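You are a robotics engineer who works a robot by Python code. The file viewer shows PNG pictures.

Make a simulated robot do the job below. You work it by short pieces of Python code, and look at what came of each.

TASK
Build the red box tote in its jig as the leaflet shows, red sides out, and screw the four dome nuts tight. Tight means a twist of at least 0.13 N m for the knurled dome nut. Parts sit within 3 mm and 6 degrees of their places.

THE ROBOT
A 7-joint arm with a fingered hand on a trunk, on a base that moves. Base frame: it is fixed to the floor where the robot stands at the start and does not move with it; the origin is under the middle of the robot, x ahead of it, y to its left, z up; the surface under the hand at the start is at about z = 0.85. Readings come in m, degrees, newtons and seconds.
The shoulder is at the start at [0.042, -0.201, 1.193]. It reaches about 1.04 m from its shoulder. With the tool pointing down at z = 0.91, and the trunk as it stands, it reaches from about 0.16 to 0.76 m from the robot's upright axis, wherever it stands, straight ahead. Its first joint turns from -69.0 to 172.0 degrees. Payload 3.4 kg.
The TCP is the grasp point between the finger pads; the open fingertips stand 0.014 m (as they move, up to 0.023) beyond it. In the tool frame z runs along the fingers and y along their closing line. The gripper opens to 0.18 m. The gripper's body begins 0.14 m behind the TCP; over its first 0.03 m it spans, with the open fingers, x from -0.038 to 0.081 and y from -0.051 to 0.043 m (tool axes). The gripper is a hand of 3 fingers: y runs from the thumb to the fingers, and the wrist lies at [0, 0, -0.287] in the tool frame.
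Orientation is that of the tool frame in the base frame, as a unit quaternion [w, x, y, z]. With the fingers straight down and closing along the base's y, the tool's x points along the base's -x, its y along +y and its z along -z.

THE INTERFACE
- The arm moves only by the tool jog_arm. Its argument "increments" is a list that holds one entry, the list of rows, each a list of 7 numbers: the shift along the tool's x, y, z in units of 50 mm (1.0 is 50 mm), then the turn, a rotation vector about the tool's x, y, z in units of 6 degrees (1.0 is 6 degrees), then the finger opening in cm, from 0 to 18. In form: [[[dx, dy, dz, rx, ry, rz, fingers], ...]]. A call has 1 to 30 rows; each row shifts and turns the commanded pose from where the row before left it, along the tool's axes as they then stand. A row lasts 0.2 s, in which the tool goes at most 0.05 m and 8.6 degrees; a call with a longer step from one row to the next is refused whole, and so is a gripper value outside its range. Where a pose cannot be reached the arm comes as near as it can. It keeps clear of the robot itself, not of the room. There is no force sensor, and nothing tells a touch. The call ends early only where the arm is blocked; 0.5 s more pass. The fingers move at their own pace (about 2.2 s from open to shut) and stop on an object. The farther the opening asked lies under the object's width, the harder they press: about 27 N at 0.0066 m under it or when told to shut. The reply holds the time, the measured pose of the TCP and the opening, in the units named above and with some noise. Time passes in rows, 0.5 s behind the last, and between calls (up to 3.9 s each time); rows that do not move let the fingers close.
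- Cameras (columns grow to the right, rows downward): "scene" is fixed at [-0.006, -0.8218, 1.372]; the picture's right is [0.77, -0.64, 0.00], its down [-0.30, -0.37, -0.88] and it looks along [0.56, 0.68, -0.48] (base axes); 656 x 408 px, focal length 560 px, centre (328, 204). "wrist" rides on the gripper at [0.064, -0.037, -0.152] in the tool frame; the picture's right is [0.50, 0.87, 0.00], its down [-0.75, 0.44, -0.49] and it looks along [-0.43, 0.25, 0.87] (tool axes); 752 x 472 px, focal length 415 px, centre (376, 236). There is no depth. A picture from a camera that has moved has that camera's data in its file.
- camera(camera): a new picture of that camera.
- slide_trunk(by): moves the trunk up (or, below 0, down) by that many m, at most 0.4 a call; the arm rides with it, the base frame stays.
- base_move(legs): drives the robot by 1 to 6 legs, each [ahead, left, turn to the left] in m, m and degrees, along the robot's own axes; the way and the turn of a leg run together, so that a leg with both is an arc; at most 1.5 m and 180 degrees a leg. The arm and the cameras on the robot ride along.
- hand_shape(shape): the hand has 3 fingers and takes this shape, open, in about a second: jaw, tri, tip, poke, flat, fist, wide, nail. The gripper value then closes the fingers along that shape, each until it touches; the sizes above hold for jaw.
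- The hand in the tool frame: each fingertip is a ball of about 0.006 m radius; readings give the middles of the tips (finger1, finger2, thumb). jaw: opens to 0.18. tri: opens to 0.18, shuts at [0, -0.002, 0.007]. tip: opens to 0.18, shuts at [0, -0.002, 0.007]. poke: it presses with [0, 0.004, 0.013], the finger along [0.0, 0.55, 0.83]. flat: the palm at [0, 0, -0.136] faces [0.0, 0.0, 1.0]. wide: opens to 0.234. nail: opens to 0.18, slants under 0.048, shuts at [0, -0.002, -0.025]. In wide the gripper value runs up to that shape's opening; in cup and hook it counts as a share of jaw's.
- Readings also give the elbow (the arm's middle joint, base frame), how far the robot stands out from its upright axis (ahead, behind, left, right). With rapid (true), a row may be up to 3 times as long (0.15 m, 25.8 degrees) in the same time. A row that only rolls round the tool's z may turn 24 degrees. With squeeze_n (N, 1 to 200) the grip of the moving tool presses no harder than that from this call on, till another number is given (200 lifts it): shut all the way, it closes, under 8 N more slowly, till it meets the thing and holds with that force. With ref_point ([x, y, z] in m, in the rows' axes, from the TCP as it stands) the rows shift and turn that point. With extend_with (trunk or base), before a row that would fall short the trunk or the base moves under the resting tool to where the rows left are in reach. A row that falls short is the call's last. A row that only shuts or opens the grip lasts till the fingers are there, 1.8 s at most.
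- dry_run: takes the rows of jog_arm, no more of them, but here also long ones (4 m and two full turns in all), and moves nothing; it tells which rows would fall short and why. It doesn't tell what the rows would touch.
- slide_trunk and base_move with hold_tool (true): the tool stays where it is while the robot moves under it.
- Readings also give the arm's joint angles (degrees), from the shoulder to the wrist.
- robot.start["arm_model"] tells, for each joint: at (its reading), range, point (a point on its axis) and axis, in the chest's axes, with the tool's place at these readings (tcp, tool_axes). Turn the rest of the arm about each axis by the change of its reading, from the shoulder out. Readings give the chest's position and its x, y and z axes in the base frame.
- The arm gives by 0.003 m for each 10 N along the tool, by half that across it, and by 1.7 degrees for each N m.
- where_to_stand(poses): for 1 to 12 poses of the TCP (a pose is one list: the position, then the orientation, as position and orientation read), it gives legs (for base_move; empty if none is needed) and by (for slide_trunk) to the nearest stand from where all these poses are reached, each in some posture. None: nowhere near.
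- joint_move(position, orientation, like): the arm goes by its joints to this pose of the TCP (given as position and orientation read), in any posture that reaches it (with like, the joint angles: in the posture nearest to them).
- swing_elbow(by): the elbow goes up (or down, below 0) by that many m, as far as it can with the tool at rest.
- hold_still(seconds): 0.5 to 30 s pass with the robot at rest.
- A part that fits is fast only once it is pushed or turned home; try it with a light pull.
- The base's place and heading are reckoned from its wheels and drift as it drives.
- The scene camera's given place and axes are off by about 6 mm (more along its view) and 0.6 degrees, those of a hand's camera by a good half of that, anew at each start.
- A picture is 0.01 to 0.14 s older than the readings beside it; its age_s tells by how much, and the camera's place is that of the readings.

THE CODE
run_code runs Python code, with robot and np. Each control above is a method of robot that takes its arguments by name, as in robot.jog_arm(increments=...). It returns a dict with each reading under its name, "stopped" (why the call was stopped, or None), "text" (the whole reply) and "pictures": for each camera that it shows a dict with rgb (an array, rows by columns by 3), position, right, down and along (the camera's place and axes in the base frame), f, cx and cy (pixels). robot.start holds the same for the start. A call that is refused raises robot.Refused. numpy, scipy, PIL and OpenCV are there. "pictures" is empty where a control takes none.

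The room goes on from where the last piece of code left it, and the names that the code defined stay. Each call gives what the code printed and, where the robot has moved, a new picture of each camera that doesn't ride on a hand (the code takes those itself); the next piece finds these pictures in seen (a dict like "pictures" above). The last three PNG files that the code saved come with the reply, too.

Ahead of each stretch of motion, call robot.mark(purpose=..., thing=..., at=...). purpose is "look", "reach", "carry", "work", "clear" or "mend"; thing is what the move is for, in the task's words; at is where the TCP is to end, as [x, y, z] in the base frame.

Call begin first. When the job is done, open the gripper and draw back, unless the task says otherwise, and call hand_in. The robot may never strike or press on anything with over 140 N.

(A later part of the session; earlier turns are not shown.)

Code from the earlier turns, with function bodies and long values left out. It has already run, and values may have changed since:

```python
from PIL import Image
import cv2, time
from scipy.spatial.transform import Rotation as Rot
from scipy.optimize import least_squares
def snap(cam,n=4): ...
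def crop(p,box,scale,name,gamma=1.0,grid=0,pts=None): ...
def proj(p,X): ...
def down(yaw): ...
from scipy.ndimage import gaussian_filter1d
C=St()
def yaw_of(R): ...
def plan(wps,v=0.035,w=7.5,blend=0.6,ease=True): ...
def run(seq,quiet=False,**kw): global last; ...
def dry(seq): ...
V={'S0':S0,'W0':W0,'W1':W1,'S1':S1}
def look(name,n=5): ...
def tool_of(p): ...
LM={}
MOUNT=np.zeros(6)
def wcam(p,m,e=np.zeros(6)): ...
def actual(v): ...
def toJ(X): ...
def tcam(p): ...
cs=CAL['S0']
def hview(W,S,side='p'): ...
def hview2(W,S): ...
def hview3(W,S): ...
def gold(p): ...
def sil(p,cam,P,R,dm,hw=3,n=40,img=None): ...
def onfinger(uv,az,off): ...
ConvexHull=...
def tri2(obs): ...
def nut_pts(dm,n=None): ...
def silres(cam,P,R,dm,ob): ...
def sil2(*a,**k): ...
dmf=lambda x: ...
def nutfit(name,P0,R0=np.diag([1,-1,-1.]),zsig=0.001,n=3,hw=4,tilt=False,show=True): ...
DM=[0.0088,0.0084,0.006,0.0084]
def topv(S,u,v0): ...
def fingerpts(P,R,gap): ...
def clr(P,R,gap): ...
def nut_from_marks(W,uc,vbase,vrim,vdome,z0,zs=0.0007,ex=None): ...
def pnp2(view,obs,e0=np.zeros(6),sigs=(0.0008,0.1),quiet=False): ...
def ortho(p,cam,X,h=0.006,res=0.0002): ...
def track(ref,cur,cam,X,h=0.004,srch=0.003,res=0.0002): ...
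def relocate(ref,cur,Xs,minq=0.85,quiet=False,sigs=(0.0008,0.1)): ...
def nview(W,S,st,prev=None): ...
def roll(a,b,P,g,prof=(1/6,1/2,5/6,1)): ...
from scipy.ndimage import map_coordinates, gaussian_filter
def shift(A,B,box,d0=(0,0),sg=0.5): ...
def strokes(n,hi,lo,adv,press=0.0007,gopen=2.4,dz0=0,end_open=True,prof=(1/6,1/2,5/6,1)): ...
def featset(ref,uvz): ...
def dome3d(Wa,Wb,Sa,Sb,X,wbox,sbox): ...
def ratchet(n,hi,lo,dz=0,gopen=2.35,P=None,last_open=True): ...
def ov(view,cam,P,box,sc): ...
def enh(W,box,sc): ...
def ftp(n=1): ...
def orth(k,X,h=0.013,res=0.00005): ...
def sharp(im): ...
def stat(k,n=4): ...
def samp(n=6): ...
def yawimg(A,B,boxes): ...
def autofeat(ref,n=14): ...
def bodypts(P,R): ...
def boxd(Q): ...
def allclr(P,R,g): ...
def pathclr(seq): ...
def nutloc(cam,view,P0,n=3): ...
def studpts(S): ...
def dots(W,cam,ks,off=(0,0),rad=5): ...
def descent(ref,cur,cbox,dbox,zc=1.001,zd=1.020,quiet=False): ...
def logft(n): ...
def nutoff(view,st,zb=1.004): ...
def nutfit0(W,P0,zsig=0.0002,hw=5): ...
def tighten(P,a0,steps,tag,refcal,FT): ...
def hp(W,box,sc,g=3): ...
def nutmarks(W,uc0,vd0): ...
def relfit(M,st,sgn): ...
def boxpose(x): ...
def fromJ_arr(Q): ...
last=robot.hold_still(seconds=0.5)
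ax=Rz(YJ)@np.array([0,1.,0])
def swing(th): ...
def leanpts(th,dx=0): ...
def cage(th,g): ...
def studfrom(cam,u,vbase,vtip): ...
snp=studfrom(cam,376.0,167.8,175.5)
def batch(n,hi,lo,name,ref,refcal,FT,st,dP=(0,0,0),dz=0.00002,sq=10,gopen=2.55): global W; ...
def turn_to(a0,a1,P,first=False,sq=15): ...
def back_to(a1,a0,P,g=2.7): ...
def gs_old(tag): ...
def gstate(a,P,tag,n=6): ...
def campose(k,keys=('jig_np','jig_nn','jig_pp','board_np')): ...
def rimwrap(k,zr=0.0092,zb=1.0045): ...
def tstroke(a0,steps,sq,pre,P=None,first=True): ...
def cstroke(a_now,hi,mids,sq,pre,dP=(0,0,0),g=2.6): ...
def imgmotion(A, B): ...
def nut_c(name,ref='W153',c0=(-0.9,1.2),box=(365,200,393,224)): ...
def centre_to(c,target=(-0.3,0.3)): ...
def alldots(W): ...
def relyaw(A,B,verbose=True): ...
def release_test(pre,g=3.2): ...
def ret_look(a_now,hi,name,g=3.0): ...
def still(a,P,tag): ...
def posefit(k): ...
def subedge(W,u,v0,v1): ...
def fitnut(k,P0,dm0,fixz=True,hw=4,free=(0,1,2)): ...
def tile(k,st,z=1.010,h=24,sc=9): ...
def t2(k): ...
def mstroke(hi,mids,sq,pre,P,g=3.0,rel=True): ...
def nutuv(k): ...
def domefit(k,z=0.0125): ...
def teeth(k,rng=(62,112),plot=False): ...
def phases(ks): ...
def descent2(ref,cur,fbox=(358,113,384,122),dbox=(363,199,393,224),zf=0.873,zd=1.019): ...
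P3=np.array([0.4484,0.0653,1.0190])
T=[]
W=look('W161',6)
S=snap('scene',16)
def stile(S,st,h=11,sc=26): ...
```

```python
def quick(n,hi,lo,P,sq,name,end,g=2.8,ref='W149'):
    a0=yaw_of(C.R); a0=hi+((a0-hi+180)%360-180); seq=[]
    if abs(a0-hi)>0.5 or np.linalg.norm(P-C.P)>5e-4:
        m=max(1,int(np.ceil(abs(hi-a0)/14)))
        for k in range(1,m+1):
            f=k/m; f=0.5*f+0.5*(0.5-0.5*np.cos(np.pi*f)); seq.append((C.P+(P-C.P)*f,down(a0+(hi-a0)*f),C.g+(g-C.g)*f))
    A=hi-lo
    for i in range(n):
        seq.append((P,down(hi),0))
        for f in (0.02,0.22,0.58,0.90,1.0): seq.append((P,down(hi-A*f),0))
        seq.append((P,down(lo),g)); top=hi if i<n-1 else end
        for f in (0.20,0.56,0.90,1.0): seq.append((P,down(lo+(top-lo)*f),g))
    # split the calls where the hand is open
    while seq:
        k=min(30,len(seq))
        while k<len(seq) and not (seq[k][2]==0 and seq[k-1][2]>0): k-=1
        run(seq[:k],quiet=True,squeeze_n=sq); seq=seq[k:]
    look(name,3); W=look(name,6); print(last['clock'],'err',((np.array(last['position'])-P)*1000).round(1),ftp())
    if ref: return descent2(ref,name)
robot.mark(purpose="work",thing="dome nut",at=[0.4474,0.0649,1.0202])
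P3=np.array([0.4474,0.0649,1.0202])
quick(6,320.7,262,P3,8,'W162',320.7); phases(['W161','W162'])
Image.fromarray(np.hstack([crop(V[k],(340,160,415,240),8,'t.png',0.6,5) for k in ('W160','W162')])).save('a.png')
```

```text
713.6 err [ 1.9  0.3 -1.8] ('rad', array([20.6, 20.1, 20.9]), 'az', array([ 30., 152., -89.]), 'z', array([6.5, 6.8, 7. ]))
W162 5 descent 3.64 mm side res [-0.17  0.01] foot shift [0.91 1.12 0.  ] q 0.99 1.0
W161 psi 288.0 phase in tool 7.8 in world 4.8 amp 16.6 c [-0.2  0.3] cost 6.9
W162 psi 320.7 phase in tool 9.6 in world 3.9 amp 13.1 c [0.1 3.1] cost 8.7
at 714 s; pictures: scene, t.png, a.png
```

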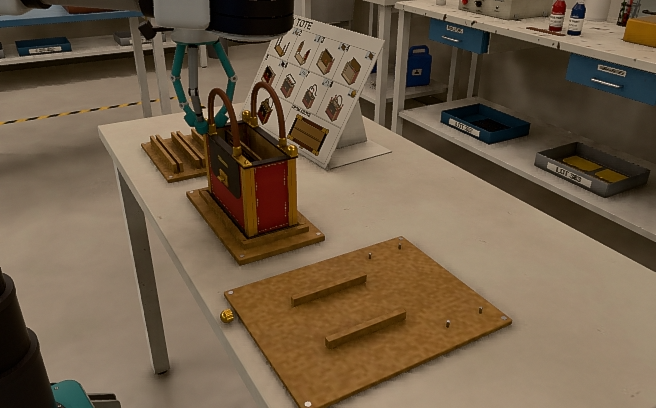

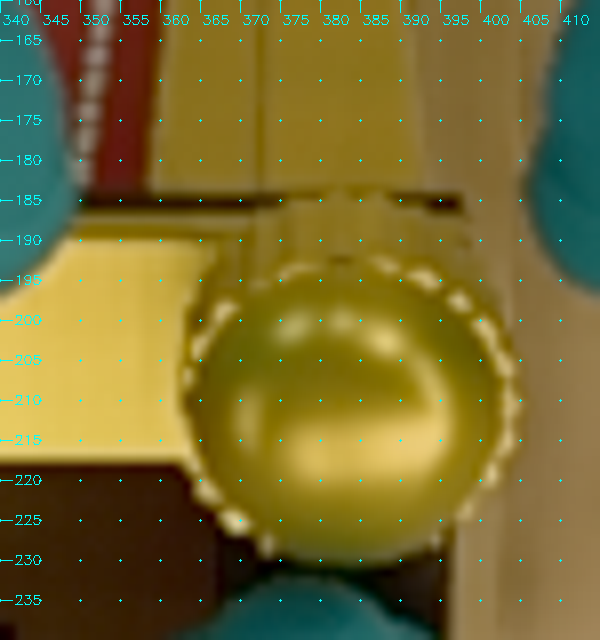

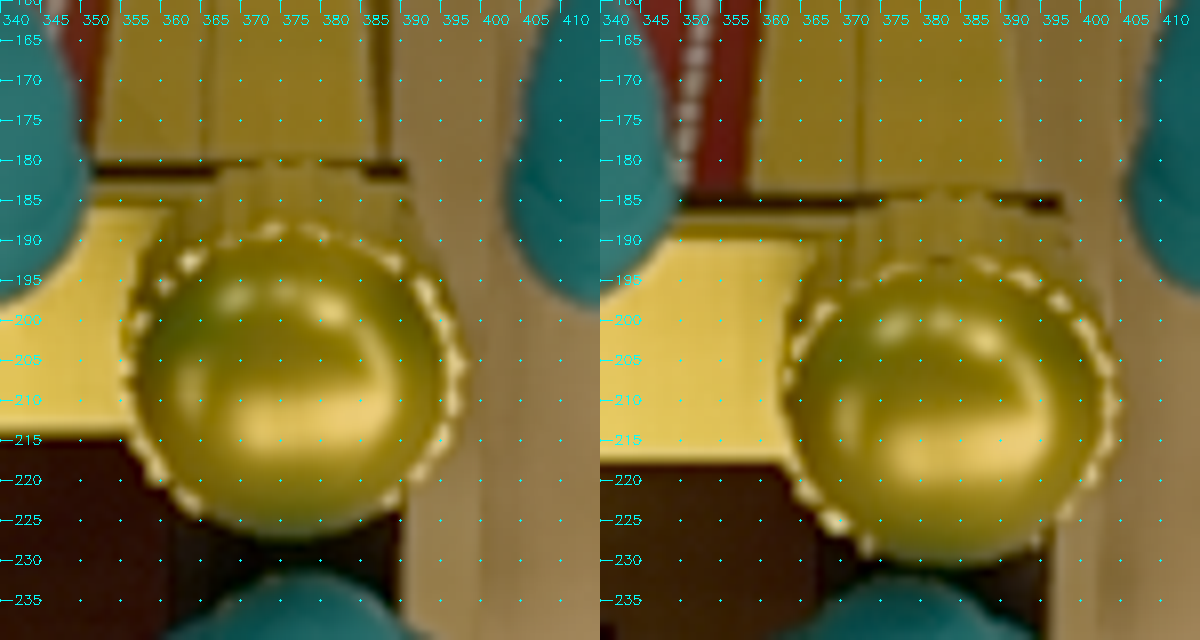

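```python
def ringphase(k,P0=None,show=False):
    W=V[k]; tc=tcam(W); P=domefit(k)[0] if P0 is None else P0
    th=np.radians(np.arange(0,360,1.0)); rr=np.linspace(0.0080,0.0092,5); rgb=W['rgb']
    img=rgb[...,0]+rgb[...,2]; teal=gaussian_filter((rgb[...,1]>rgb[...,0]*1.05).astype(float),1.0)
    from scipy.ndimage import spline_filter
    sp=spline_filter(img[150:280,310:450])
    def z(dx,dy):
        X=np.stack([P[0]+dx+rr[:,None]*np.cos(th),P[1]+dy+rr[:,None]*np.sin(th),np.full((5,360),P[2]-0.0088)],-1).reshape(-1,3)
        U=proj(tc,X); I=map_coordinates(sp,[U[:,1]-150.5,U[:,0]-310.5],order=3,prefilter=False,mode='nearest').reshape(5,360).mean(0)
        m=map_coordinates(teal,[U[:,1]-.5,U[:,0]-.5],order=1).reshape(5,360).mean(0)<0.05
        pr=np.clip(I-gaussian_filter1d(I,7,mode='wrap'),-25,25)*m
        return (pr*np.exp(24j*th)).sum()/360
    best=max([(abs(z(dx,dy)),dx,dy) for dx in np.arange(-8,9,1.5)*1e-4 for dy in np.arange(-8,9,1.5)*1e-4])
    zc=z(*best[1:]); ph=np.degrees(np.angle(zc))/24%15; a=yaw_of(V[k]['cmd'][1])%360
    print(k,'psi %.1f'%a,'world phase %.1f'%((ph-a)%15),'amp %.1f'%abs(zc),'c',((P[:2]+best[1:])*1000).round(1),'dc',(np.array(best[1:])*1000).round(2))
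    return (ph-a)%15,(P[:2]+best[1:])*1000
for k in ['W153','W154','W155','W156','W157','R1b','W158','W159','G80r','G81r','G82r','G90r','G91r','W160','W161','W162']: ringphase(k)
```

```text
W153 psi 319.8 world phase 11.6 amp 7.9 c [-0.5  0.9] dc [ 0.25 -0.35]
W154 psi 320.7 world phase 6.9 amp 7.7 c [1.  0.5] dc [ 0.25 -0.35]
W155 psi 306.0 world phase 11.1 amp 6.9 c [-0.2  1.3] dc [ 0.25 -0.65]
W156 psi 312.0 world phase 5.2 amp 7.6 c [-0.2  0.1] dc [ 0.25 -0.5 ]
W157 psi 320.7 world phase 0.7 amp 7.3 c [-1.   1.5] dc [0.25 0.4 ]
R1b psi 267.0 world phase 9.6 amp 5.2 c [-1.2 -0.2] dc [-0.05 -0.2 ]
W158 psi 320.7 world phase 10.7 amp 7.6 c [-0.3  3.6] dc [ 0.25 -0.8 ]
W159 psi 308.0 world phase 6.4 amp 8.2 c [ 0.1 -1. ] dc [ 0.4 -0.5]
G80r psi 271.5 world phase 2.7 amp 5.2 c [-1.   0.3] dc [ 0.4  -0.05]
G81r psi 271.5 world phase 14.3 amp 3.5 c [-0.7  0.2] dc [-0.65 -0.8 ]
G82r psi 271.5 world phase 0.6 amp 3.8 c [-0.4 -0. ] dc [ 0.1  -0.35]
G90r psi 271.5 world phase 1.4 amp 5.1 c [-0.8  0.7] dc [ 0.1 -0.5]
G91r psi 271.5 world phase 3.9 amp 2.1 c [-0.2 -0.8] dc [0.25 0.1 ]
W160 psi 320.7 world phase 2.5 amp 8.9 c [ 0.4 -0.7] dc [ 0.25 -0.35]
W161 psi 288.0 world phase 6.2 amp 5.1 c [ 0.1 -0. ] dc [ 0.25 -0.35]
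W162 psi 320.7 world phase 6.9 amp 8.5 c [0.3 2.6] dc [ 0.25 -0.5 ]
at 714 s; pictures: none, as the robot has not moved
```

```python
def short(hi,lo,P,sq,name,g=2.9,end=None):
    end=hi if end is None else end
    a0=yaw_of(C.R); a0=hi+((a0-hi+180)%360-180); seq=[]
    if abs(a0-hi)>0.5 or np.linalg.norm(P-C.P)>5e-4:
        m=max(1,int(np.ceil(abs(hi-a0)/14)))
        for k in range(1,m+1):
            f=k/m; f=0.5*f+0.5*(0.5-0.5*np.cos(np.pi*f)); seq.append((C.P+(P-C.P)*f,down(a0+(hi-a0)*f),C.g))
    A=hi-lo; seq.append((P,down(hi),0))
    for f in (0.02,0.35,0.8,1.0,1.0): seq.append((P,down(hi-A*f),0))
    seq.append((P,down(lo),g))
    for f in (0.3,0.75,1.0): seq.append((P,down(lo+(end-lo)*f),g))
    run(seq,quiet=True,squeeze_n=sq)
    look(name,3); W=look(name,6); print(last['clock'],'err',((np.array(last['position'])-P)*1000).round(1),ftp()[1]); return ringphase(name)
P3=np.array([0.4486,0.0668,1.0198])
short(292,269.5,P3,12,'W163')
crop(V['W163'],(340,160,415,240),8,'a.png',0.6,5);
```

```text
718.7 err [ 0.4  0.  -1.3] [20.6 20.4 20.9]
W163 psi 292.0 world phase 6.6 amp 6.3 c [0.6 0.2] dc [ 0.25 -0.35]
at 719 s; pictures: scene, a.png
```

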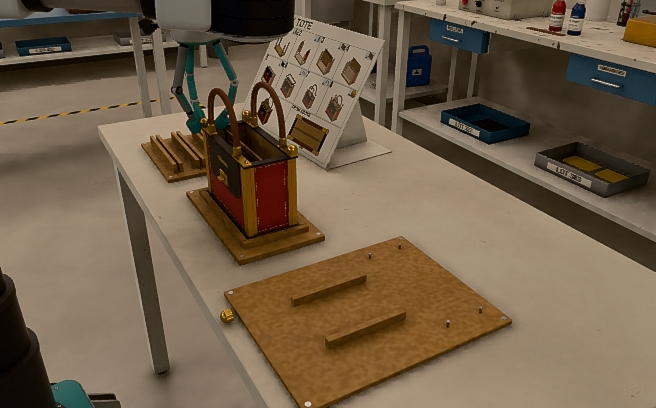

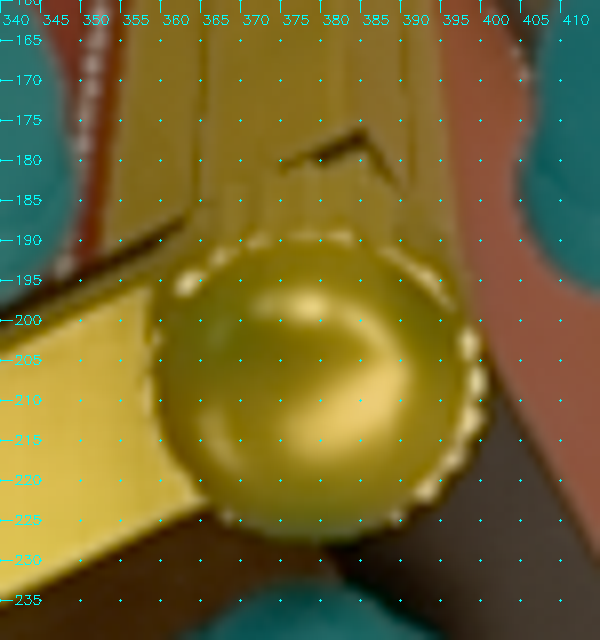

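```python
def tq(hi,lo,P,sq,name,g=3.1,end=None):
    end=hi if end is None else end
    a0=yaw_of(C.R); a0=hi+((a0-hi+180)%360-180); seq=[]
    if abs(a0-hi)>0.5 or np.linalg.norm(P-C.P)>5e-4:
        m=max(1,int(np.ceil(abs(hi-a0)/14)))
        for k in range(1,m+1):
            f=k/m; f=0.5*f+0.5*(0.5-0.5*np.cos(np.pi*f)); seq.append((C.P+(P-C.P)*f,down(a0+(hi-a0)*f),C.g))
    A=hi-lo; seq.append((P,down(hi),0))
    for f in (0.02,0.3,0.65,0.92,1.0): seq.append((P,down(hi-A*f),0))
    run(seq,quiet=True,squeeze_n=sq); s=gstate(lo,P,name+'g',1); qa=last['joint angles']
    run([(P,down(lo),g)],quiet=True); look(name+'r',2); look(name+'r',5)
    print('  release dq',np.round(np.array(last['joint angles'])-qa,1),'rad',ftp()[1],end=' '); relyaw(V[name+'g'],V[name+'r'])
    return ringphase(name+'r')
P3=np.array([0.4470,0.0673,1.0198])
tq(301,263.5,P3,16,'W164')
Image.fromarray(np.hstack([crop(V[k],(340,160,415,240),8,'t.png',0.6,5) for k in ('W164g','W164r')])).save('a.png')
```

```text
psi 263.5 lag 0.18 0.15 err [ 3.5  5.1 -2.5] R 10.4 centre [-5.4  0.2] gaps [102. 193.  65.] side [-1.1 -4.2  0.2] z [4.9 7.2 6.6] j7+psi 157.3
  release dq [ 0.   0.1 -0.1  0.1  0.   0.1  0.1] rad [22.1 21.7 22.3] ['jig_np', 'rack_pn'] dP [-1.73 -4.03 -1.52] drot [-0.113  0.145 -0.089] +- 0.033 res 0.1
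W164r psi 263.5 world phase 10.3 amp 2.8 c [-3.2  0.6] dc [0.85 0.85]
at 723 s; pictures: scene, t.png, a.png
```

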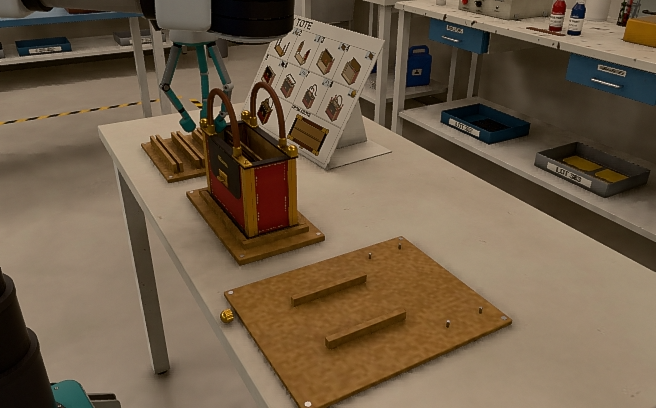

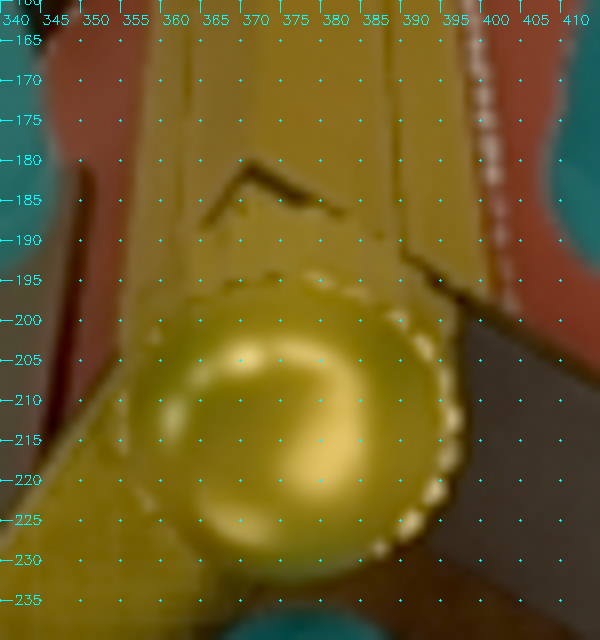

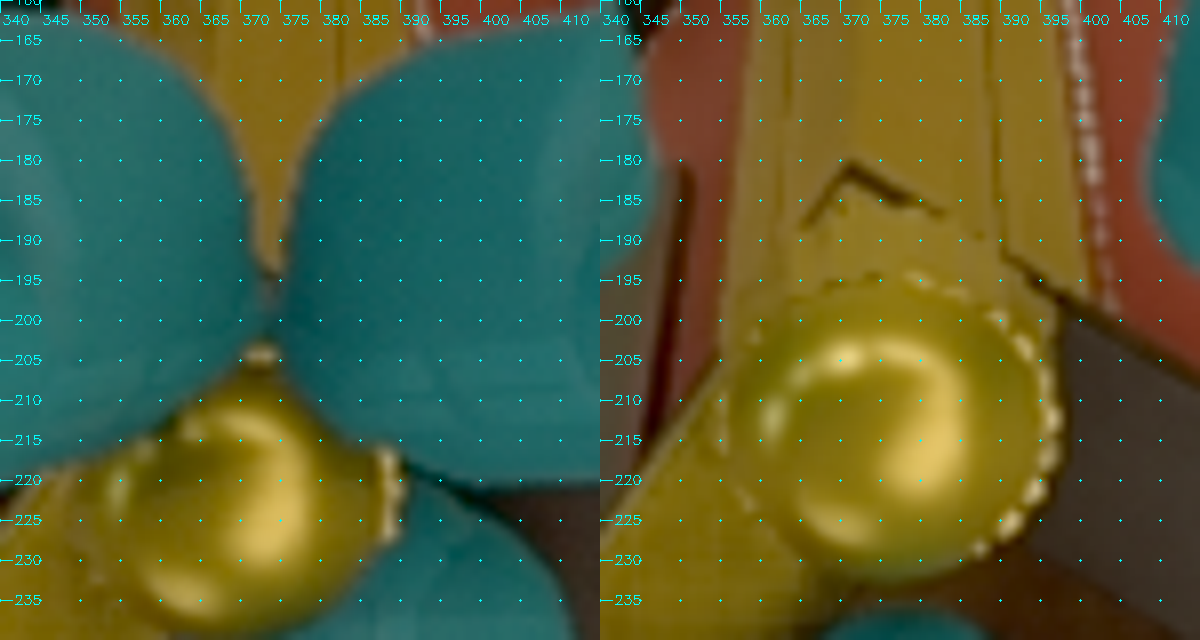

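```python
for P0 in ((-0.0021,0.0003),(-0.0015,0.0007),(-0.0015,-0.0003)): ringphase('W164r',np.array([P0[0],P0[1],0.0125]))
print(V['W164r']['read']['position'],C.P)
```

```text
W164r psi 263.5 world phase 3.1 amp 4.6 c [-2.   0.4] dc [0.1 0.1]
W164r psi 263.5 world phase 2.9 amp 4.6 c [-2.   0.5] dc [-0.5 -0.2]
W164r psi 263.5 world phase 3.1 amp 4.6 c [-2.   0.4] dc [-0.5  0.7]
[0.4491, 0.0682, 1.0167] [0.447  0.0673 1.0198]
at 723 s; pictures: none, as the robot has not moved
```

```python
def ringphase2(k):
    best=None
    import io,contextlib
    P1=domefit(k)[0]; c,q=None,None
    cands=[P1]+[np.array([x,y,0.0125]) for x in (-0.003,-0.0015,0,0.0015,0.003) for y in (-0.0015,0,0.0015,0.003)]
    W=V[k]; tc=tcam(W); th=np.radians(np.arange(0,360,1.0)); rr=np.linspace(0.0080,0.0092,4); rgb=W['rgb']
    img=rgb[...,0]+rgb[...,2]; teal=gaussian_filter((rgb[...,1]>rgb[...,0]*1.05).astype(float),1.0)
    from scipy.ndimage import spline_filter
    sp=spline_filter(img[150:280,310:450])
    def z(x,y):
        X=np.stack([x+rr[:,None]*np.cos(th),y+rr[:,None]*np.sin(th),np.full((4,360),0.0037)],-1).reshape(-1,3)
        U=proj(tc,X); I=map_coordinates(sp,[U[:,1]-150.5,U[:,0]-310.5],order=3,prefilter=False,mode='nearest').reshape(4,360).mean(0)
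        m=map_coordinates(teal,[U[:,1]-.5,U[:,0]-.5],order=1).reshape(4,360).mean(0)<0.05
        return (np.clip(I-gaussian_filter1d(I,7,mode='wrap'),-25,25)*m*np.exp(24j*th)).sum()/360
    g=[(abs(z(x,y)),x,y) for x in np.arange(-45,46,3.5)*1e-4 for y in np.arange(-40,46,3.5)*1e-4]; _,x0,y0=max(g)
    _,x0,y0=max([(abs(z(x0+dx,y0+dy)),x0+dx,y0+dy) for dx in np.arange(-3,4)*1e-4 for dy in np.arange(-3,4)*1e-4])
    zc=z(x0,y0); ph=np.degrees(np.angle(zc))/24%15; a=yaw_of(W['cmd'][1])%360
    print(k,'psi %.1f'%a,'world phase %.1f'%((ph-a)%15),'amp %.1f'%abs(zc),'c',np.round([x0*1000,y0*1000],1),'dome c',(P1[:2]*1000).round(1))
    return (ph-a)%15,np.array([x0,y0])*1000
ringphase=ringphase2
P3=np.array([0.4474,0.0651,1.0198])
tq(297,268,P3,14,'W165')
Image.fromarray(np.hstack([crop(V[k],(340,160,415,240),8,'t.png',0.6,5) for k in ('W165g','W165r')])).save('a.png')
```

```text
psi 268 lag 0.54 0.52 err [ 1.1  2.3 -1.6] R 10.6 centre [-1.1  0.5] gaps [100. 155. 105.] side [-1.1 -5.4 -0.3] z [5.6 6.8 7.6] j7+psi 156.8
  release dq [ 0.   0.   0.1 -0.3  0.2  0.1  0.1] rad [23.  21.3 21.9] ['jig_np', 'rack_pn'] dP [-0.01 -0.34  0.95] drot [-0.072  0.24  -0.333] +- 0.034 res 0.2
W165r psi 268.0 world phase 2.9 amp 4.1 c [-0.2 -0.2] dome c [0.4 0.7]
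at 729 s; pictures: scene, t.png, a.png
```

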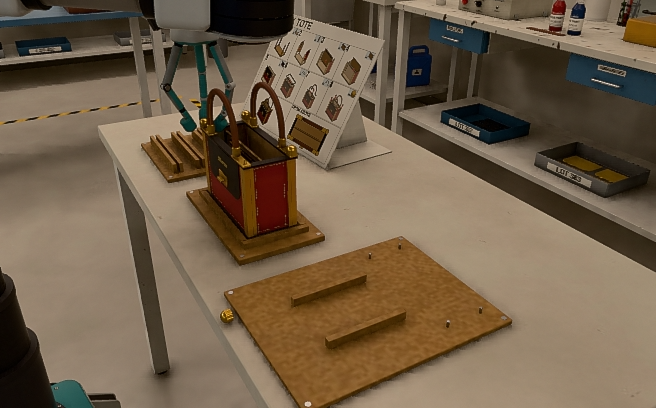

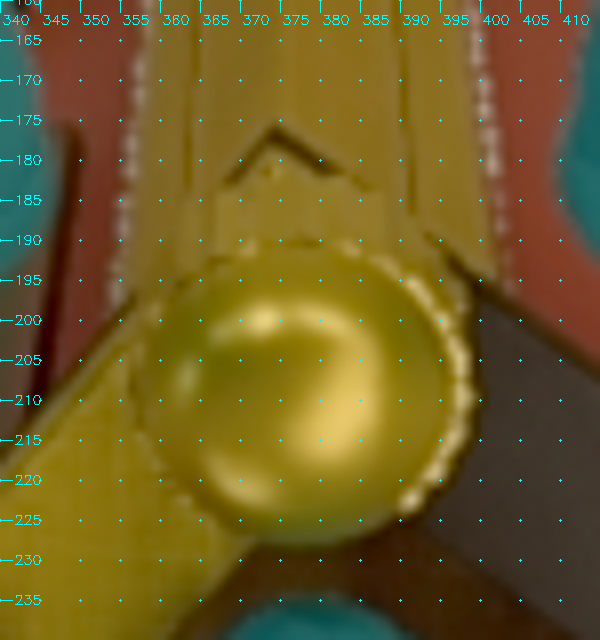

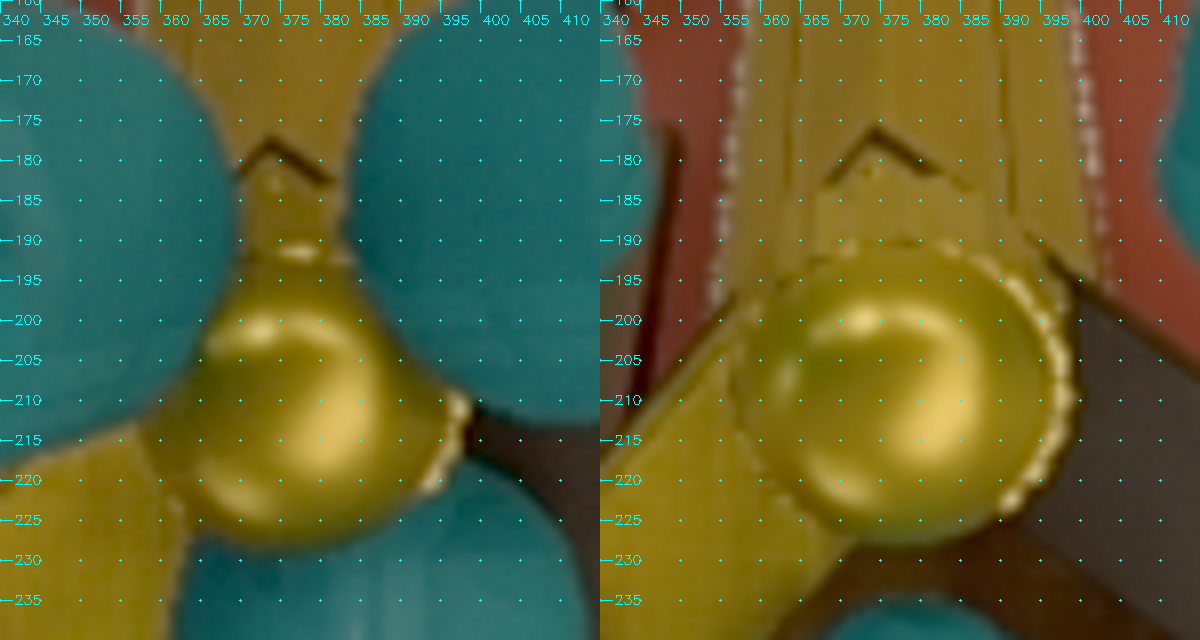

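```python
def relyaw2(A,B,name=None,lab=''):
    ga=gaussian_filter(A['rgb'].mean(2),0.7); gb=gaussian_filter(B['rgb'].mean(2),0.7); cam=wcam(A,MOUNT)
    P0,R0=tool_of(A); P1,R1=tool_of(B); e1=np.r_[P1-P0,Rot.from_matrix(R1@R0.T).as_rotvec()]
    def teal(p): r=p['rgb']; return (r[...,1]>1.2*r[...,0])&(r[...,2]>1.2*r[...,0])
    m=(teal(A)|teal(B)).astype(np.uint8)
    hull=np.zeros_like(m); 
    cv2.fillPoly(hull,[np.array([(40,472),(85,200),(130,178),(200,185),(200,260),(195,472)]),np.array([(560,472),(545,200),(600,178),(660,200),(720,472)])],1)
    corners=np.array([np.r_[LM[k][:2]+0.012*np.sign(LM[k][:2]-np.array([0.4724,-0.0363])),z] for k in ('st_nn','st_np','st_pn','st_pp') for z in (0.865,1.025)]+[np.r_[(LM[a][:2]*f+LM[b][:2]*(1-f)),1.10] for a,b in(('st_nn','st_np'),('st_pn','st_pp')) for f in (0.25,0.75)])
    U=proj(cam,corners); cv2.fillConvexPoly(hull,cv2.convexHull(np.clip(U,-3000,3000).astype(np.int32)),1)
    mask=~(cv2.dilate(m|hull,np.ones((21,21),np.uint8))>0); mask[:8]=mask[-8:]=False; mask[:,:8]=mask[:,-8:]=False
    gy,gx=np.gradient(ga); g=np.hypot(gx,gy); sel=mask&(g>3.0)
    vv,uu=np.nonzero(sel); 
    if len(vv)>6000: i=np.random.default_rng(0).choice(len(vv),6000,replace=False); vv,uu=vv[i],uu[i]
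    d=cam['along']+np.outer((uu+.5-cam['cx'])/cam['f'],cam['right'])+np.outer((vv+.5-cam['cy'])/cam['f'],cam['down'])
    X=cam['position']+d*((0.86-cam['position'][2])/d[:,2])[:,None]
    J=np.array([toJ(x) for x in X[:1]]); ok=(X[:,0]-0.18*X[:,1]>0.325)&(np.linalg.norm(X-cam['position'],axis=1)<0.62)
    X=X[ok]; vv,uu=vv[ok],uu[ok]; I0=ga[vv,uu]
    from scipy.ndimage import spline_filter
    sp=spline_filter(gb)
    def f(e):
        U=proj(wcam(A,MOUNT,e[:6]),X); return np.r_[(map_coordinates(sp,[U[:,1]-.5,U[:,0]-.5],order=3,prefilter=False,mode='nearest')*(1+e[6])-I0)/1.5,(e[:3]-e1[:3])/0.002]
    s=least_squares(f,np.r_[e1,0],x_scale=0.001,loss='soft_l1',max_nfev=25,diff_step=None); cov=np.linalg.inv(s.jac.T@s.jac)
    print(lab,len(X),'dP',(s.x[:3]*1000).round(2),'drot',np.degrees(s.x[3:6]).round(3),'+-',np.degrees(np.sqrt(cov[5,5])).round(3),'mad',np.median(np.abs(s.fun)).round(2))
    if name:
        im=np.clip(A['rgb'],0,255).astype(np.uint8).copy(); im[vv,uu]=(0,255,255); Image.fromarray(im).save(name)
    return np.degrees(s.x[5])
for a,b in (('R0a','R0b'),('R1a','R1b'),('G801','G80r'),('G811','G81r'),('G821','G82r'),('G901','G90r'),('G911','G91r'),('W164g','W164r'),('W165g','W165r')):
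    relyaw2(V[a],V[b],'a.png',a)
```

```text
R0a 5490 dP [-0.36  0.58 -0.16] drot [ 0.062  0.083 -0.033] +- 0.001 mad 0.97
R1a 5485 dP [-0.02 -0.75  0.14] drot [-0.079  0.106 -0.308] +- 0.001 mad 0.94
G801 5231 dP [ 0.12 -0.56 -0.15] drot [-0.07   0.013 -0.196] +- 0.001 mad 0.93
G811 5220 dP [-0.74 -0.23  0.2 ] drot [-0.001  0.022 -0.169] +- 0.001 mad 0.74
G821 5284 dP [-0.1  -0.54 -0.14] drot [-0.027  0.007 -0.298] +- 0.002 mad 0.9
G901 5241 dP [-0.12 -0.85 -0.12] drot [ 0.107  0.112 -0.229] +- 0.002 mad 0.83
G911 5288 dP [-1.34 -1.58 -0.03] drot [-0.011  0.168 -0.277] +- 0.002 mad 1.05
W164g 5560 dP [-1.83 -3.38 -1.31] drot [-0.291  0.157 -0.172] +- 0.002 mad 1.35
W165g 5405 dP [-0.05 -0.56  0.37] drot [-0.     0.165 -0.34 ] +- 0.002 mad 1.03
at 729 s; pictures: a.png
```

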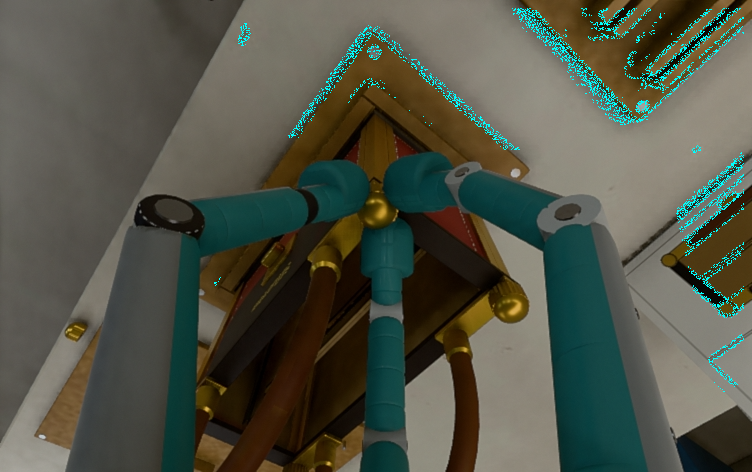

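```python
P3=P3+np.array([-0.0003,-0.0006,0])
def tq(hi,lo,P,sq,name,g=3.1,fr=(0.02,0.35,0.75,1.0)):
    a0=yaw_of(C.R); a0=hi+((a0-hi+180)%360-180); seq=[]
    if abs(a0-hi)>0.5 or np.linalg.norm(P-C.P)>5e-4:
        m=max(1,int(np.ceil(abs(hi-a0)/14)))
        for k in range(1,m+1):
            f=k/m; f=0.5*f+0.5*(0.5-0.5*np.cos(np.pi*f)); seq.append((C.P+(P-C.P)*f,down(a0+(hi-a0)*f),C.g))
    A=hi-lo; seq.append((P,down(hi),0))
    for f in fr: seq.append((P,down(hi-A*f),0))
    run(seq,quiet=True,squeeze_n=sq); rg=last; look(name+'g',1); qa=last['joint angles']
    run([(P,down(lo),g)],quiet=True); look(name+'r',2); look(name+'r',5)
    gs_old(name+'g'); print('  release dq',np.round(np.array(last['joint angles'])-qa,1),'rad',ftp()[1],end=' '); y=relyaw2(V[name+'g'],V[name+'r'])
    Image.fromarray(np.hstack([crop(V[k],(340,160,415,240),8,'t.png',0.6,5) for k in (name+'g',name+'r')])).save('a.png')
    return y,ringphase(name+'r')
tq(294,270,P3,18,'W166')
```

```text
W166g psi -90.0 lag -0.0 -0.03 err [ 2.1 -1.4 -2.3] R 9.2 centre [4.3 0.8] gaps [ 93. 127. 140.] side [-2.8 -8.1 -0.1] j7+psi 157.2
  release dq [-0.1  0.3  0.2  0.3 -0.1 -0.4 -0.2] rad [22.  20.6 21.6]  5330 dP [0.53 2.09 0.1 ] drot [ 0.513 -0.296  0.165] +- 0.001 mad 1.06
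W166r psi 270.0 world phase 4.4 amp 4.9 c [2.  0.6] dome c [1.9 1.1]
at 734 s; pictures: scene, t.png, a.png
```

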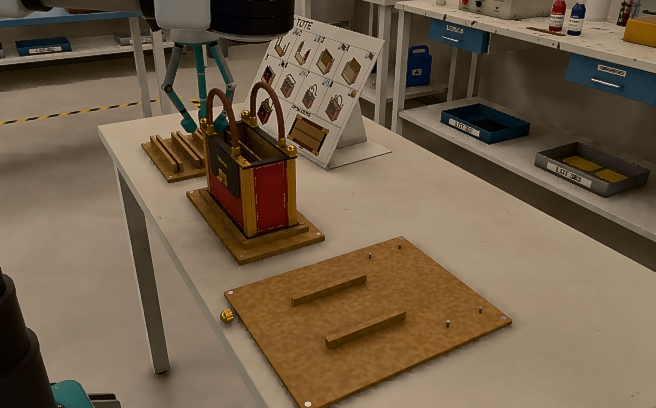

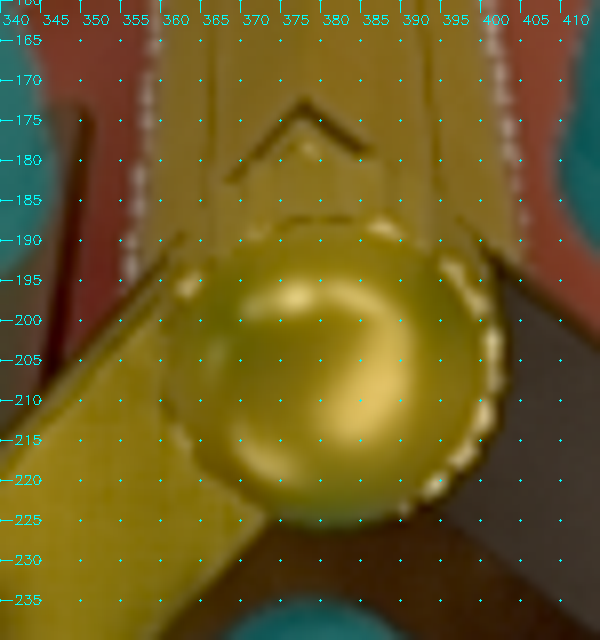

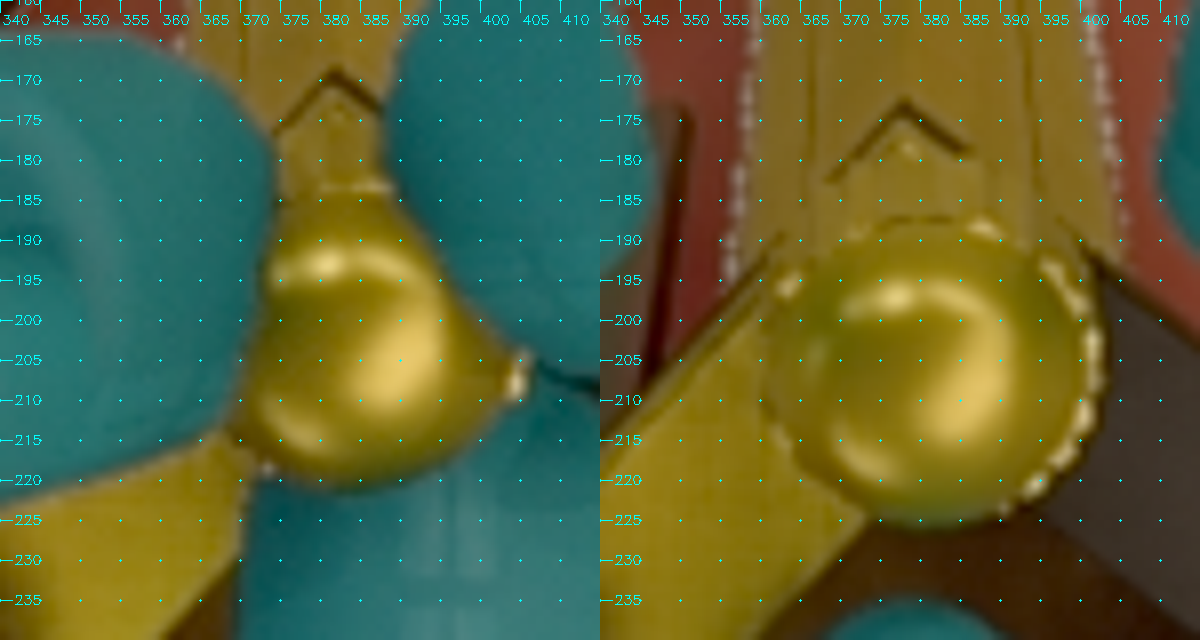

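```python
NUTS_ON=['st_pn','st_np']
Ppp=np.r_[LM['st_pp'][:2],1.020]
for a in (318,310,300,290,280,270,260,250,205,190,170,150,138): print(a,allclr(Ppp,down(a),2.9),allclr(Ppp,down(a),1.5))
ok=[]
for k in ('W166r','W165r','W163','W162','W161'):
    c,n=posefit(k); U=proj(c,np.r_[LM['st_pp'][:2],1.0075]+nut_pts(DM)); print(k,n,U.min(0).round(1),U.max(0).round(1))
crop(V['W166r'],(470,250,560,340),8,'a.png',0.6,5);
```

```text
318 [ 14.  10.  63.  72. 157.] [ 14.  10.  65.  72. 157.]
310 [ 18.  10.  59.  72. 157.] [ 18.  10.  61.  72. 157.]
300 [ 23.  10.  53.  72. 157.] [ 23.  10.  56.  72. 157.]
290 [ 27.  10.  47.  72. 157.] [ 27.  10.  50.  72. 157.]
280 [ 23.  10.  42.  72. 157.] [ 23.  10.  46.  72. 157.]
270 [ 18.  10.  38.  72. 157.] [ 18.  10.  43.  72. 157.]
260 [ 13.  10.  37.  72. 157.] [ 13.  10.  42.  72. 157.]
250 [  7.  10.  38.  72. 157.] [  7.  10.  43.  72. 157.]
205 [ 10.  10.  62.  72. 157.] [ 10.  10.  63.  72. 157.]
190 [ 18.  10.  59.  72. 157.] [ 18.  10.  61.  72. 157.]
170 [ 27.  10.  47.  72. 157.] [ 27.  10.  50.  72. 157.]
150 [ 18.  10.  38.  72. 157.] [ 18.  10.  43.  72. 157.]
138 [ 12.  10.  37.  72. 157.] [ 12.  10.  42.  72. 157.]
W166r 3 [489.8 284.8] [531.3 326.1]
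W165r 3 [492.8 282.1] [534.5 323.4]
W163 2 [433.3 314.6] [470.2 353.9]
W162 5 [361.9 331.9] [396.  370.7]
W161 3 [443.6 313.1] [481.3 352.8]
at 734 s; pictures: a.png
```

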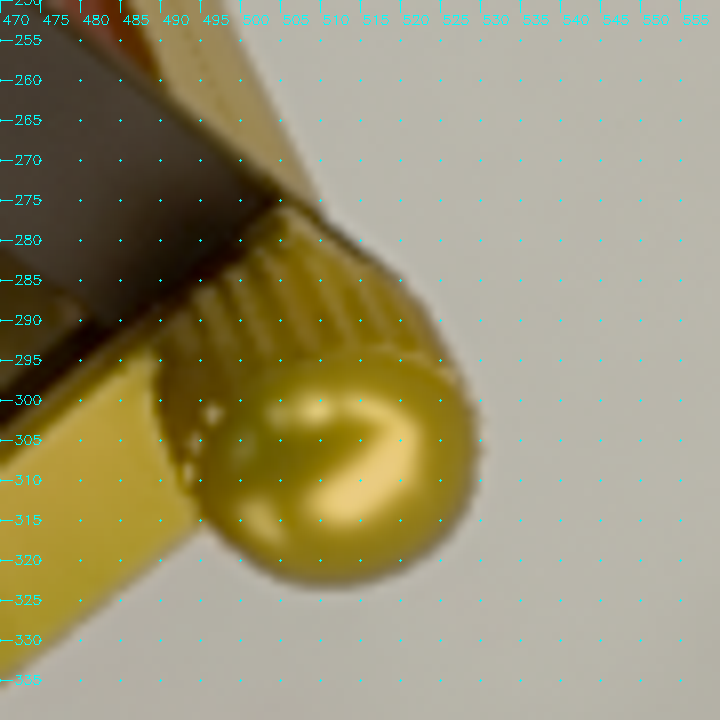

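```python
c,n=posefit('W166r'); Pa,Ra=actual('W166r'); n3=Pa+Ra@np.array([0.002,0.0006,0]); print('tcp-cmd',(Pa-C.P)*1000,'nut3',n3,'-snp',(n3-snp)*1000)
n2=n3[:2]+(LM['st_pp']-LM['st_np'])[:2]; print(n2)
NUTS_ON=['st_pn']
P0=C.P.copy(); H=np.r_[n2-[0.0012,0.0006],1.0205]
wps=[(P0+[0,0.001,0.026],down(276),3.1),(np.r_[(P0[:2]+H[:2])/2+0.012*ax[:2],1.052],down(288),3.1),(H+[0,0.001,0.027],down(300),3.1),(H+[0,0,0.016],down(303),3.1)]
seq=plan(wps,v=0.02,blend=0.45); pathclr(seq); dry(seq)
```

```text
tcp-cmd [ 0.652  -0.1811 -3.0226] nut3 [0.4483 0.0663 1.0168] -snp [-0.3683  0.711   5.9927]
[0.5293 0.0519]
[0.4473 0.065  1.0318] -87 3.1 [ 18.  21. 160.  83. 168.]
[0.454  0.0661 1.0453] -82 3.1 [ 27.  35. 167.  96. 182.]
[0.4721 0.0679 1.0494] -77 3.1 [ 25.  39. 172. 103. 186.]
[0.4913 0.0676 1.0511] -71 3.1 [ 24.  41. 178. 108. 188.]
[0.5095 0.0608 1.0496] -66 3.1 [ 26.  39. 179. 103. 186.]
[0.5245 0.0537 1.0451] -60 3.1 [ 28.  35. 168.  96. 182.]
[0.5281 0.0513 1.0365] -57 3.1 [ 23.  26. 161.  87. 173.]
7 rows: every row is in reach
fingertips at the last pose, as now bent (base frame): [[0.528, 0.074, 1.028], [0.548, 0.043, 1.028], [0.511, 0.04, 1.028]]
at 734 s; pictures: scene
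```

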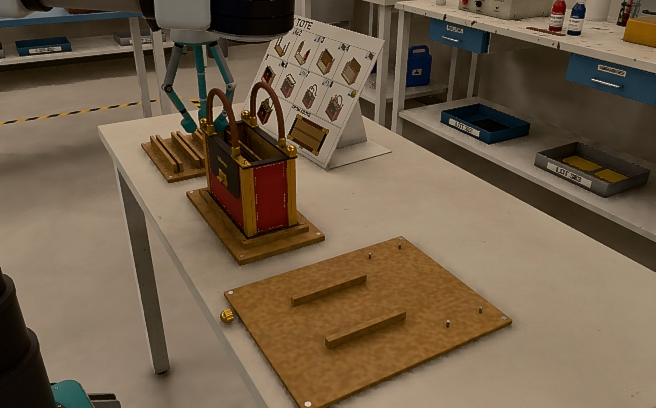

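```python
H[2]=1.0212
wps=[(P0+[0,0.001,0.027],down(276),3.1),(np.r_[(P0[:2]+H[:2])/2+0.010*ax[:2],1.052],down(288),3.1),(H+[0,0.001,0.027],down(302),3.1),(H,down(308),3.0,0.012)]
seq=plan(wps,v=0.02,blend=0.45); pathclr(seq); dry(seq)
robot.mark(purpose="reach",thing="dome nut",at=[float(x) for x in H])
run(seq); look('W170',3); W=look('W170',6); ringphase('W170'); print(alldots(W))
crop(W,(0,0,752,472),1.8,'b.png',0.7); crop(W,(340,160,415,240),8,'a.png',0.6,5);
```

```text
[0.4472 0.0649 1.0312] -87 3.1 [ 18.  21. 160.  82. 168.]
[0.4525 0.0657 1.0453] -83 3.1 [ 25.  35. 166.  96. 182.]
[0.4694 0.0667 1.0495] -78 3.1 [ 26.  39. 171. 102. 186.]
[0.4882 0.0664 1.0512] -72 3.1 [ 22.  41. 176. 107. 188.]
[0.5062 0.061  1.0503] -66 3.1 [ 24.  40. 179. 103. 187.]
[0.5223 0.0546 1.0477] -60 3.1 [ 29.  37. 170.  99. 184.]
[0.5279 0.0521 1.0393] -56 3.1 [ 23.  29. 162.  90. 176.]
[0.5281 0.0516 1.0281] -54 3.0 [ 21.  18. 157.  80. 165.]
[0.5281 0.0513 1.0212] -52 3.0 [ 20.  11. 154.  73. 158.]
9 rows: every row is in reach
fingertips at the last pose, as now bent (base frame): [[0.526, 0.074, 1.013], [0.549, 0.045, 1.013], [0.512, 0.038, 1.013]]
t 736.3 P [0.5293 0.0529 1.0203] err mm [ 1.2  1.6 -0.9] rot err [-0.21  0.1   0.15] yaw -51.8 gap 0.0311 q [85.8, 41.0, -83.9, 96.6, -93.5, 93.6, -162.9] stopped None
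W170 psi 308.0 world phase 9.3 amp 5.1 c [0.5 1.5] dome c [0.6 1.3]
{'rack_pn': array([553.95, 166.32])}
at 736 s; pictures: scene, b.png, a.png
```

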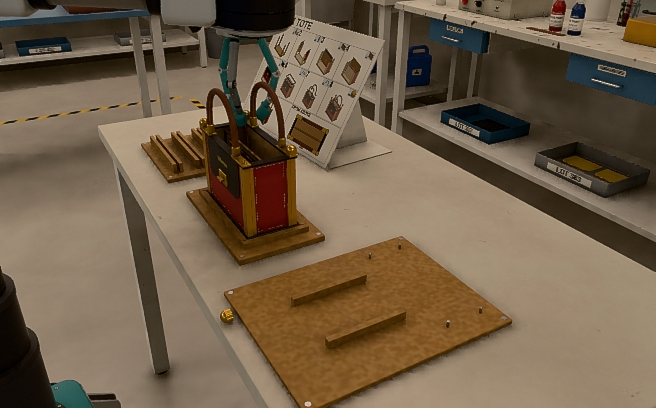

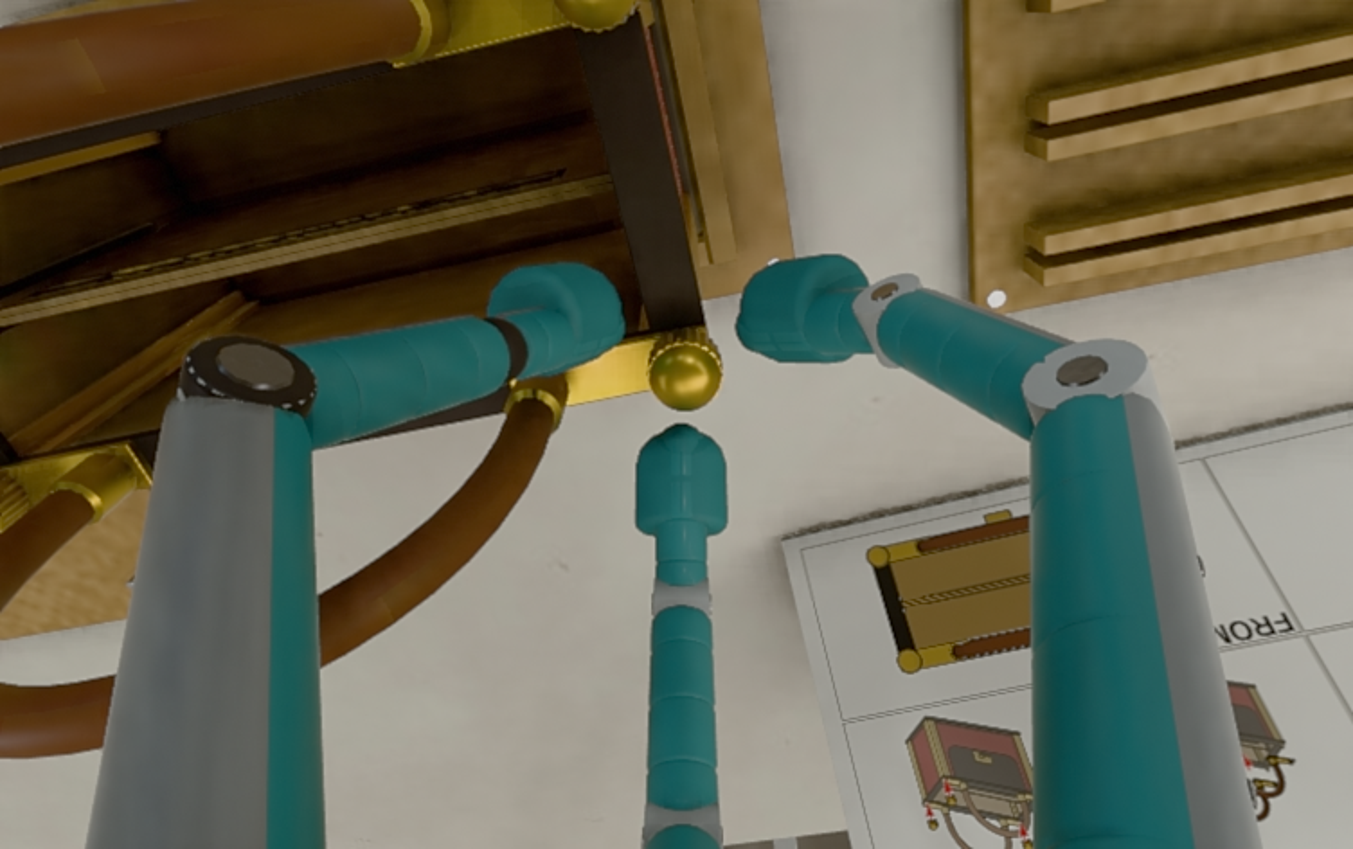

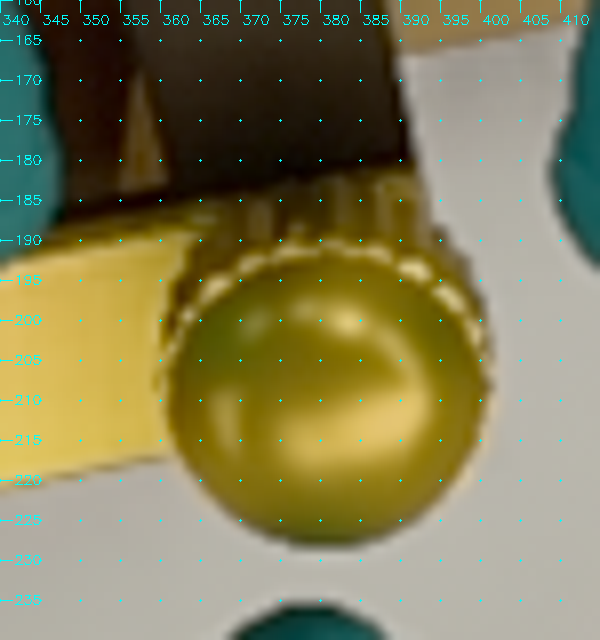

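```python
def rbatch(n,hi,lo,name,ref,dP=(0,0,0),dz=0.00006,sq=8,g=2.6,end=None):
    P=C.P+np.array(dP); a0=yaw_of(C.R); a0=hi+((a0-hi+180)%360-180); seq=[]
    if abs(a0-hi)>1.5 or np.linalg.norm(dP)>6e-4 or C.g>g+0.2:
        m=max(1,int(np.ceil(abs(hi-a0)/14)))
        for k in range(1,m+1): seq.append((C.P+(P-C.P)*k/m,down(a0+(hi-a0)*k/m),C.g+(g-C.g)*k/m))
    seq+=ratchet(n,hi,lo,dz,gopen=g,P=P)
    if end is not None:
        Pe=seq[-1][0]; seq=seq[:-4]+[(Pe,down(lo+(end-lo)*f),g+0.2) for f in (0.2,0.55,0.86,1.0)]
    while seq:
        k=min(30,len(seq))
        while k<len(seq) and not (seq[k][2]==0 and seq[k-1][2]>0): k-=1
        run(seq[:k],quiet=True,squeeze_n=sq); seq=seq[k:]
    look(name,3); W=look(name,6); print(last['clock'],'err',((np.array(last['position'])-C.P)*1000).round(1),ftp()[1]); r=ringphase(name)
    Image.fromarray(np.hstack([crop(V[k],(340,160,415,240),8,'t.png',0.6,5) for k in (ref,name)])).save('a.png')
    return r
robot.mark(purpose="work",thing="dome nut",at=[float(x) for x in C.P])
rbatch(10,314,258,'W171','W170',dP=(0.0002,0.0004,0),end=308)
descent('W170','W171',(378,172,397,184),(364,198,394,224),zc=1.002)
```

```text
764.5 err [ 3.5  2.  -2.5] [19.7 19.6 20.2]
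W171 psi 308.0 world phase 6.1 amp 4.2 c [ 0.3 -0.7] dome c [ 0.5 -0.7]
Traceback (most recent call last):
  File "code299", line 18, in <module>
    descent('W170','W171',(378,172,397,184),(364,198,394,224),zc=1.002)
    ~~~~~~~^^^^^^^^^^^^^^^^^^^^^^^^^^^^^^^^^^^^^^^^^^^^^^^^^^^^^^^^^^^^
  File "code201", line 2, in descent
    A,B=V[ref],V[cur]; ca,cb=CAL[ref],CAL[cur]; out=[]
                             ~~~^^^^^
KeyError: 'W170'
at 765 s; pictures: scene, t.png, a.png
```

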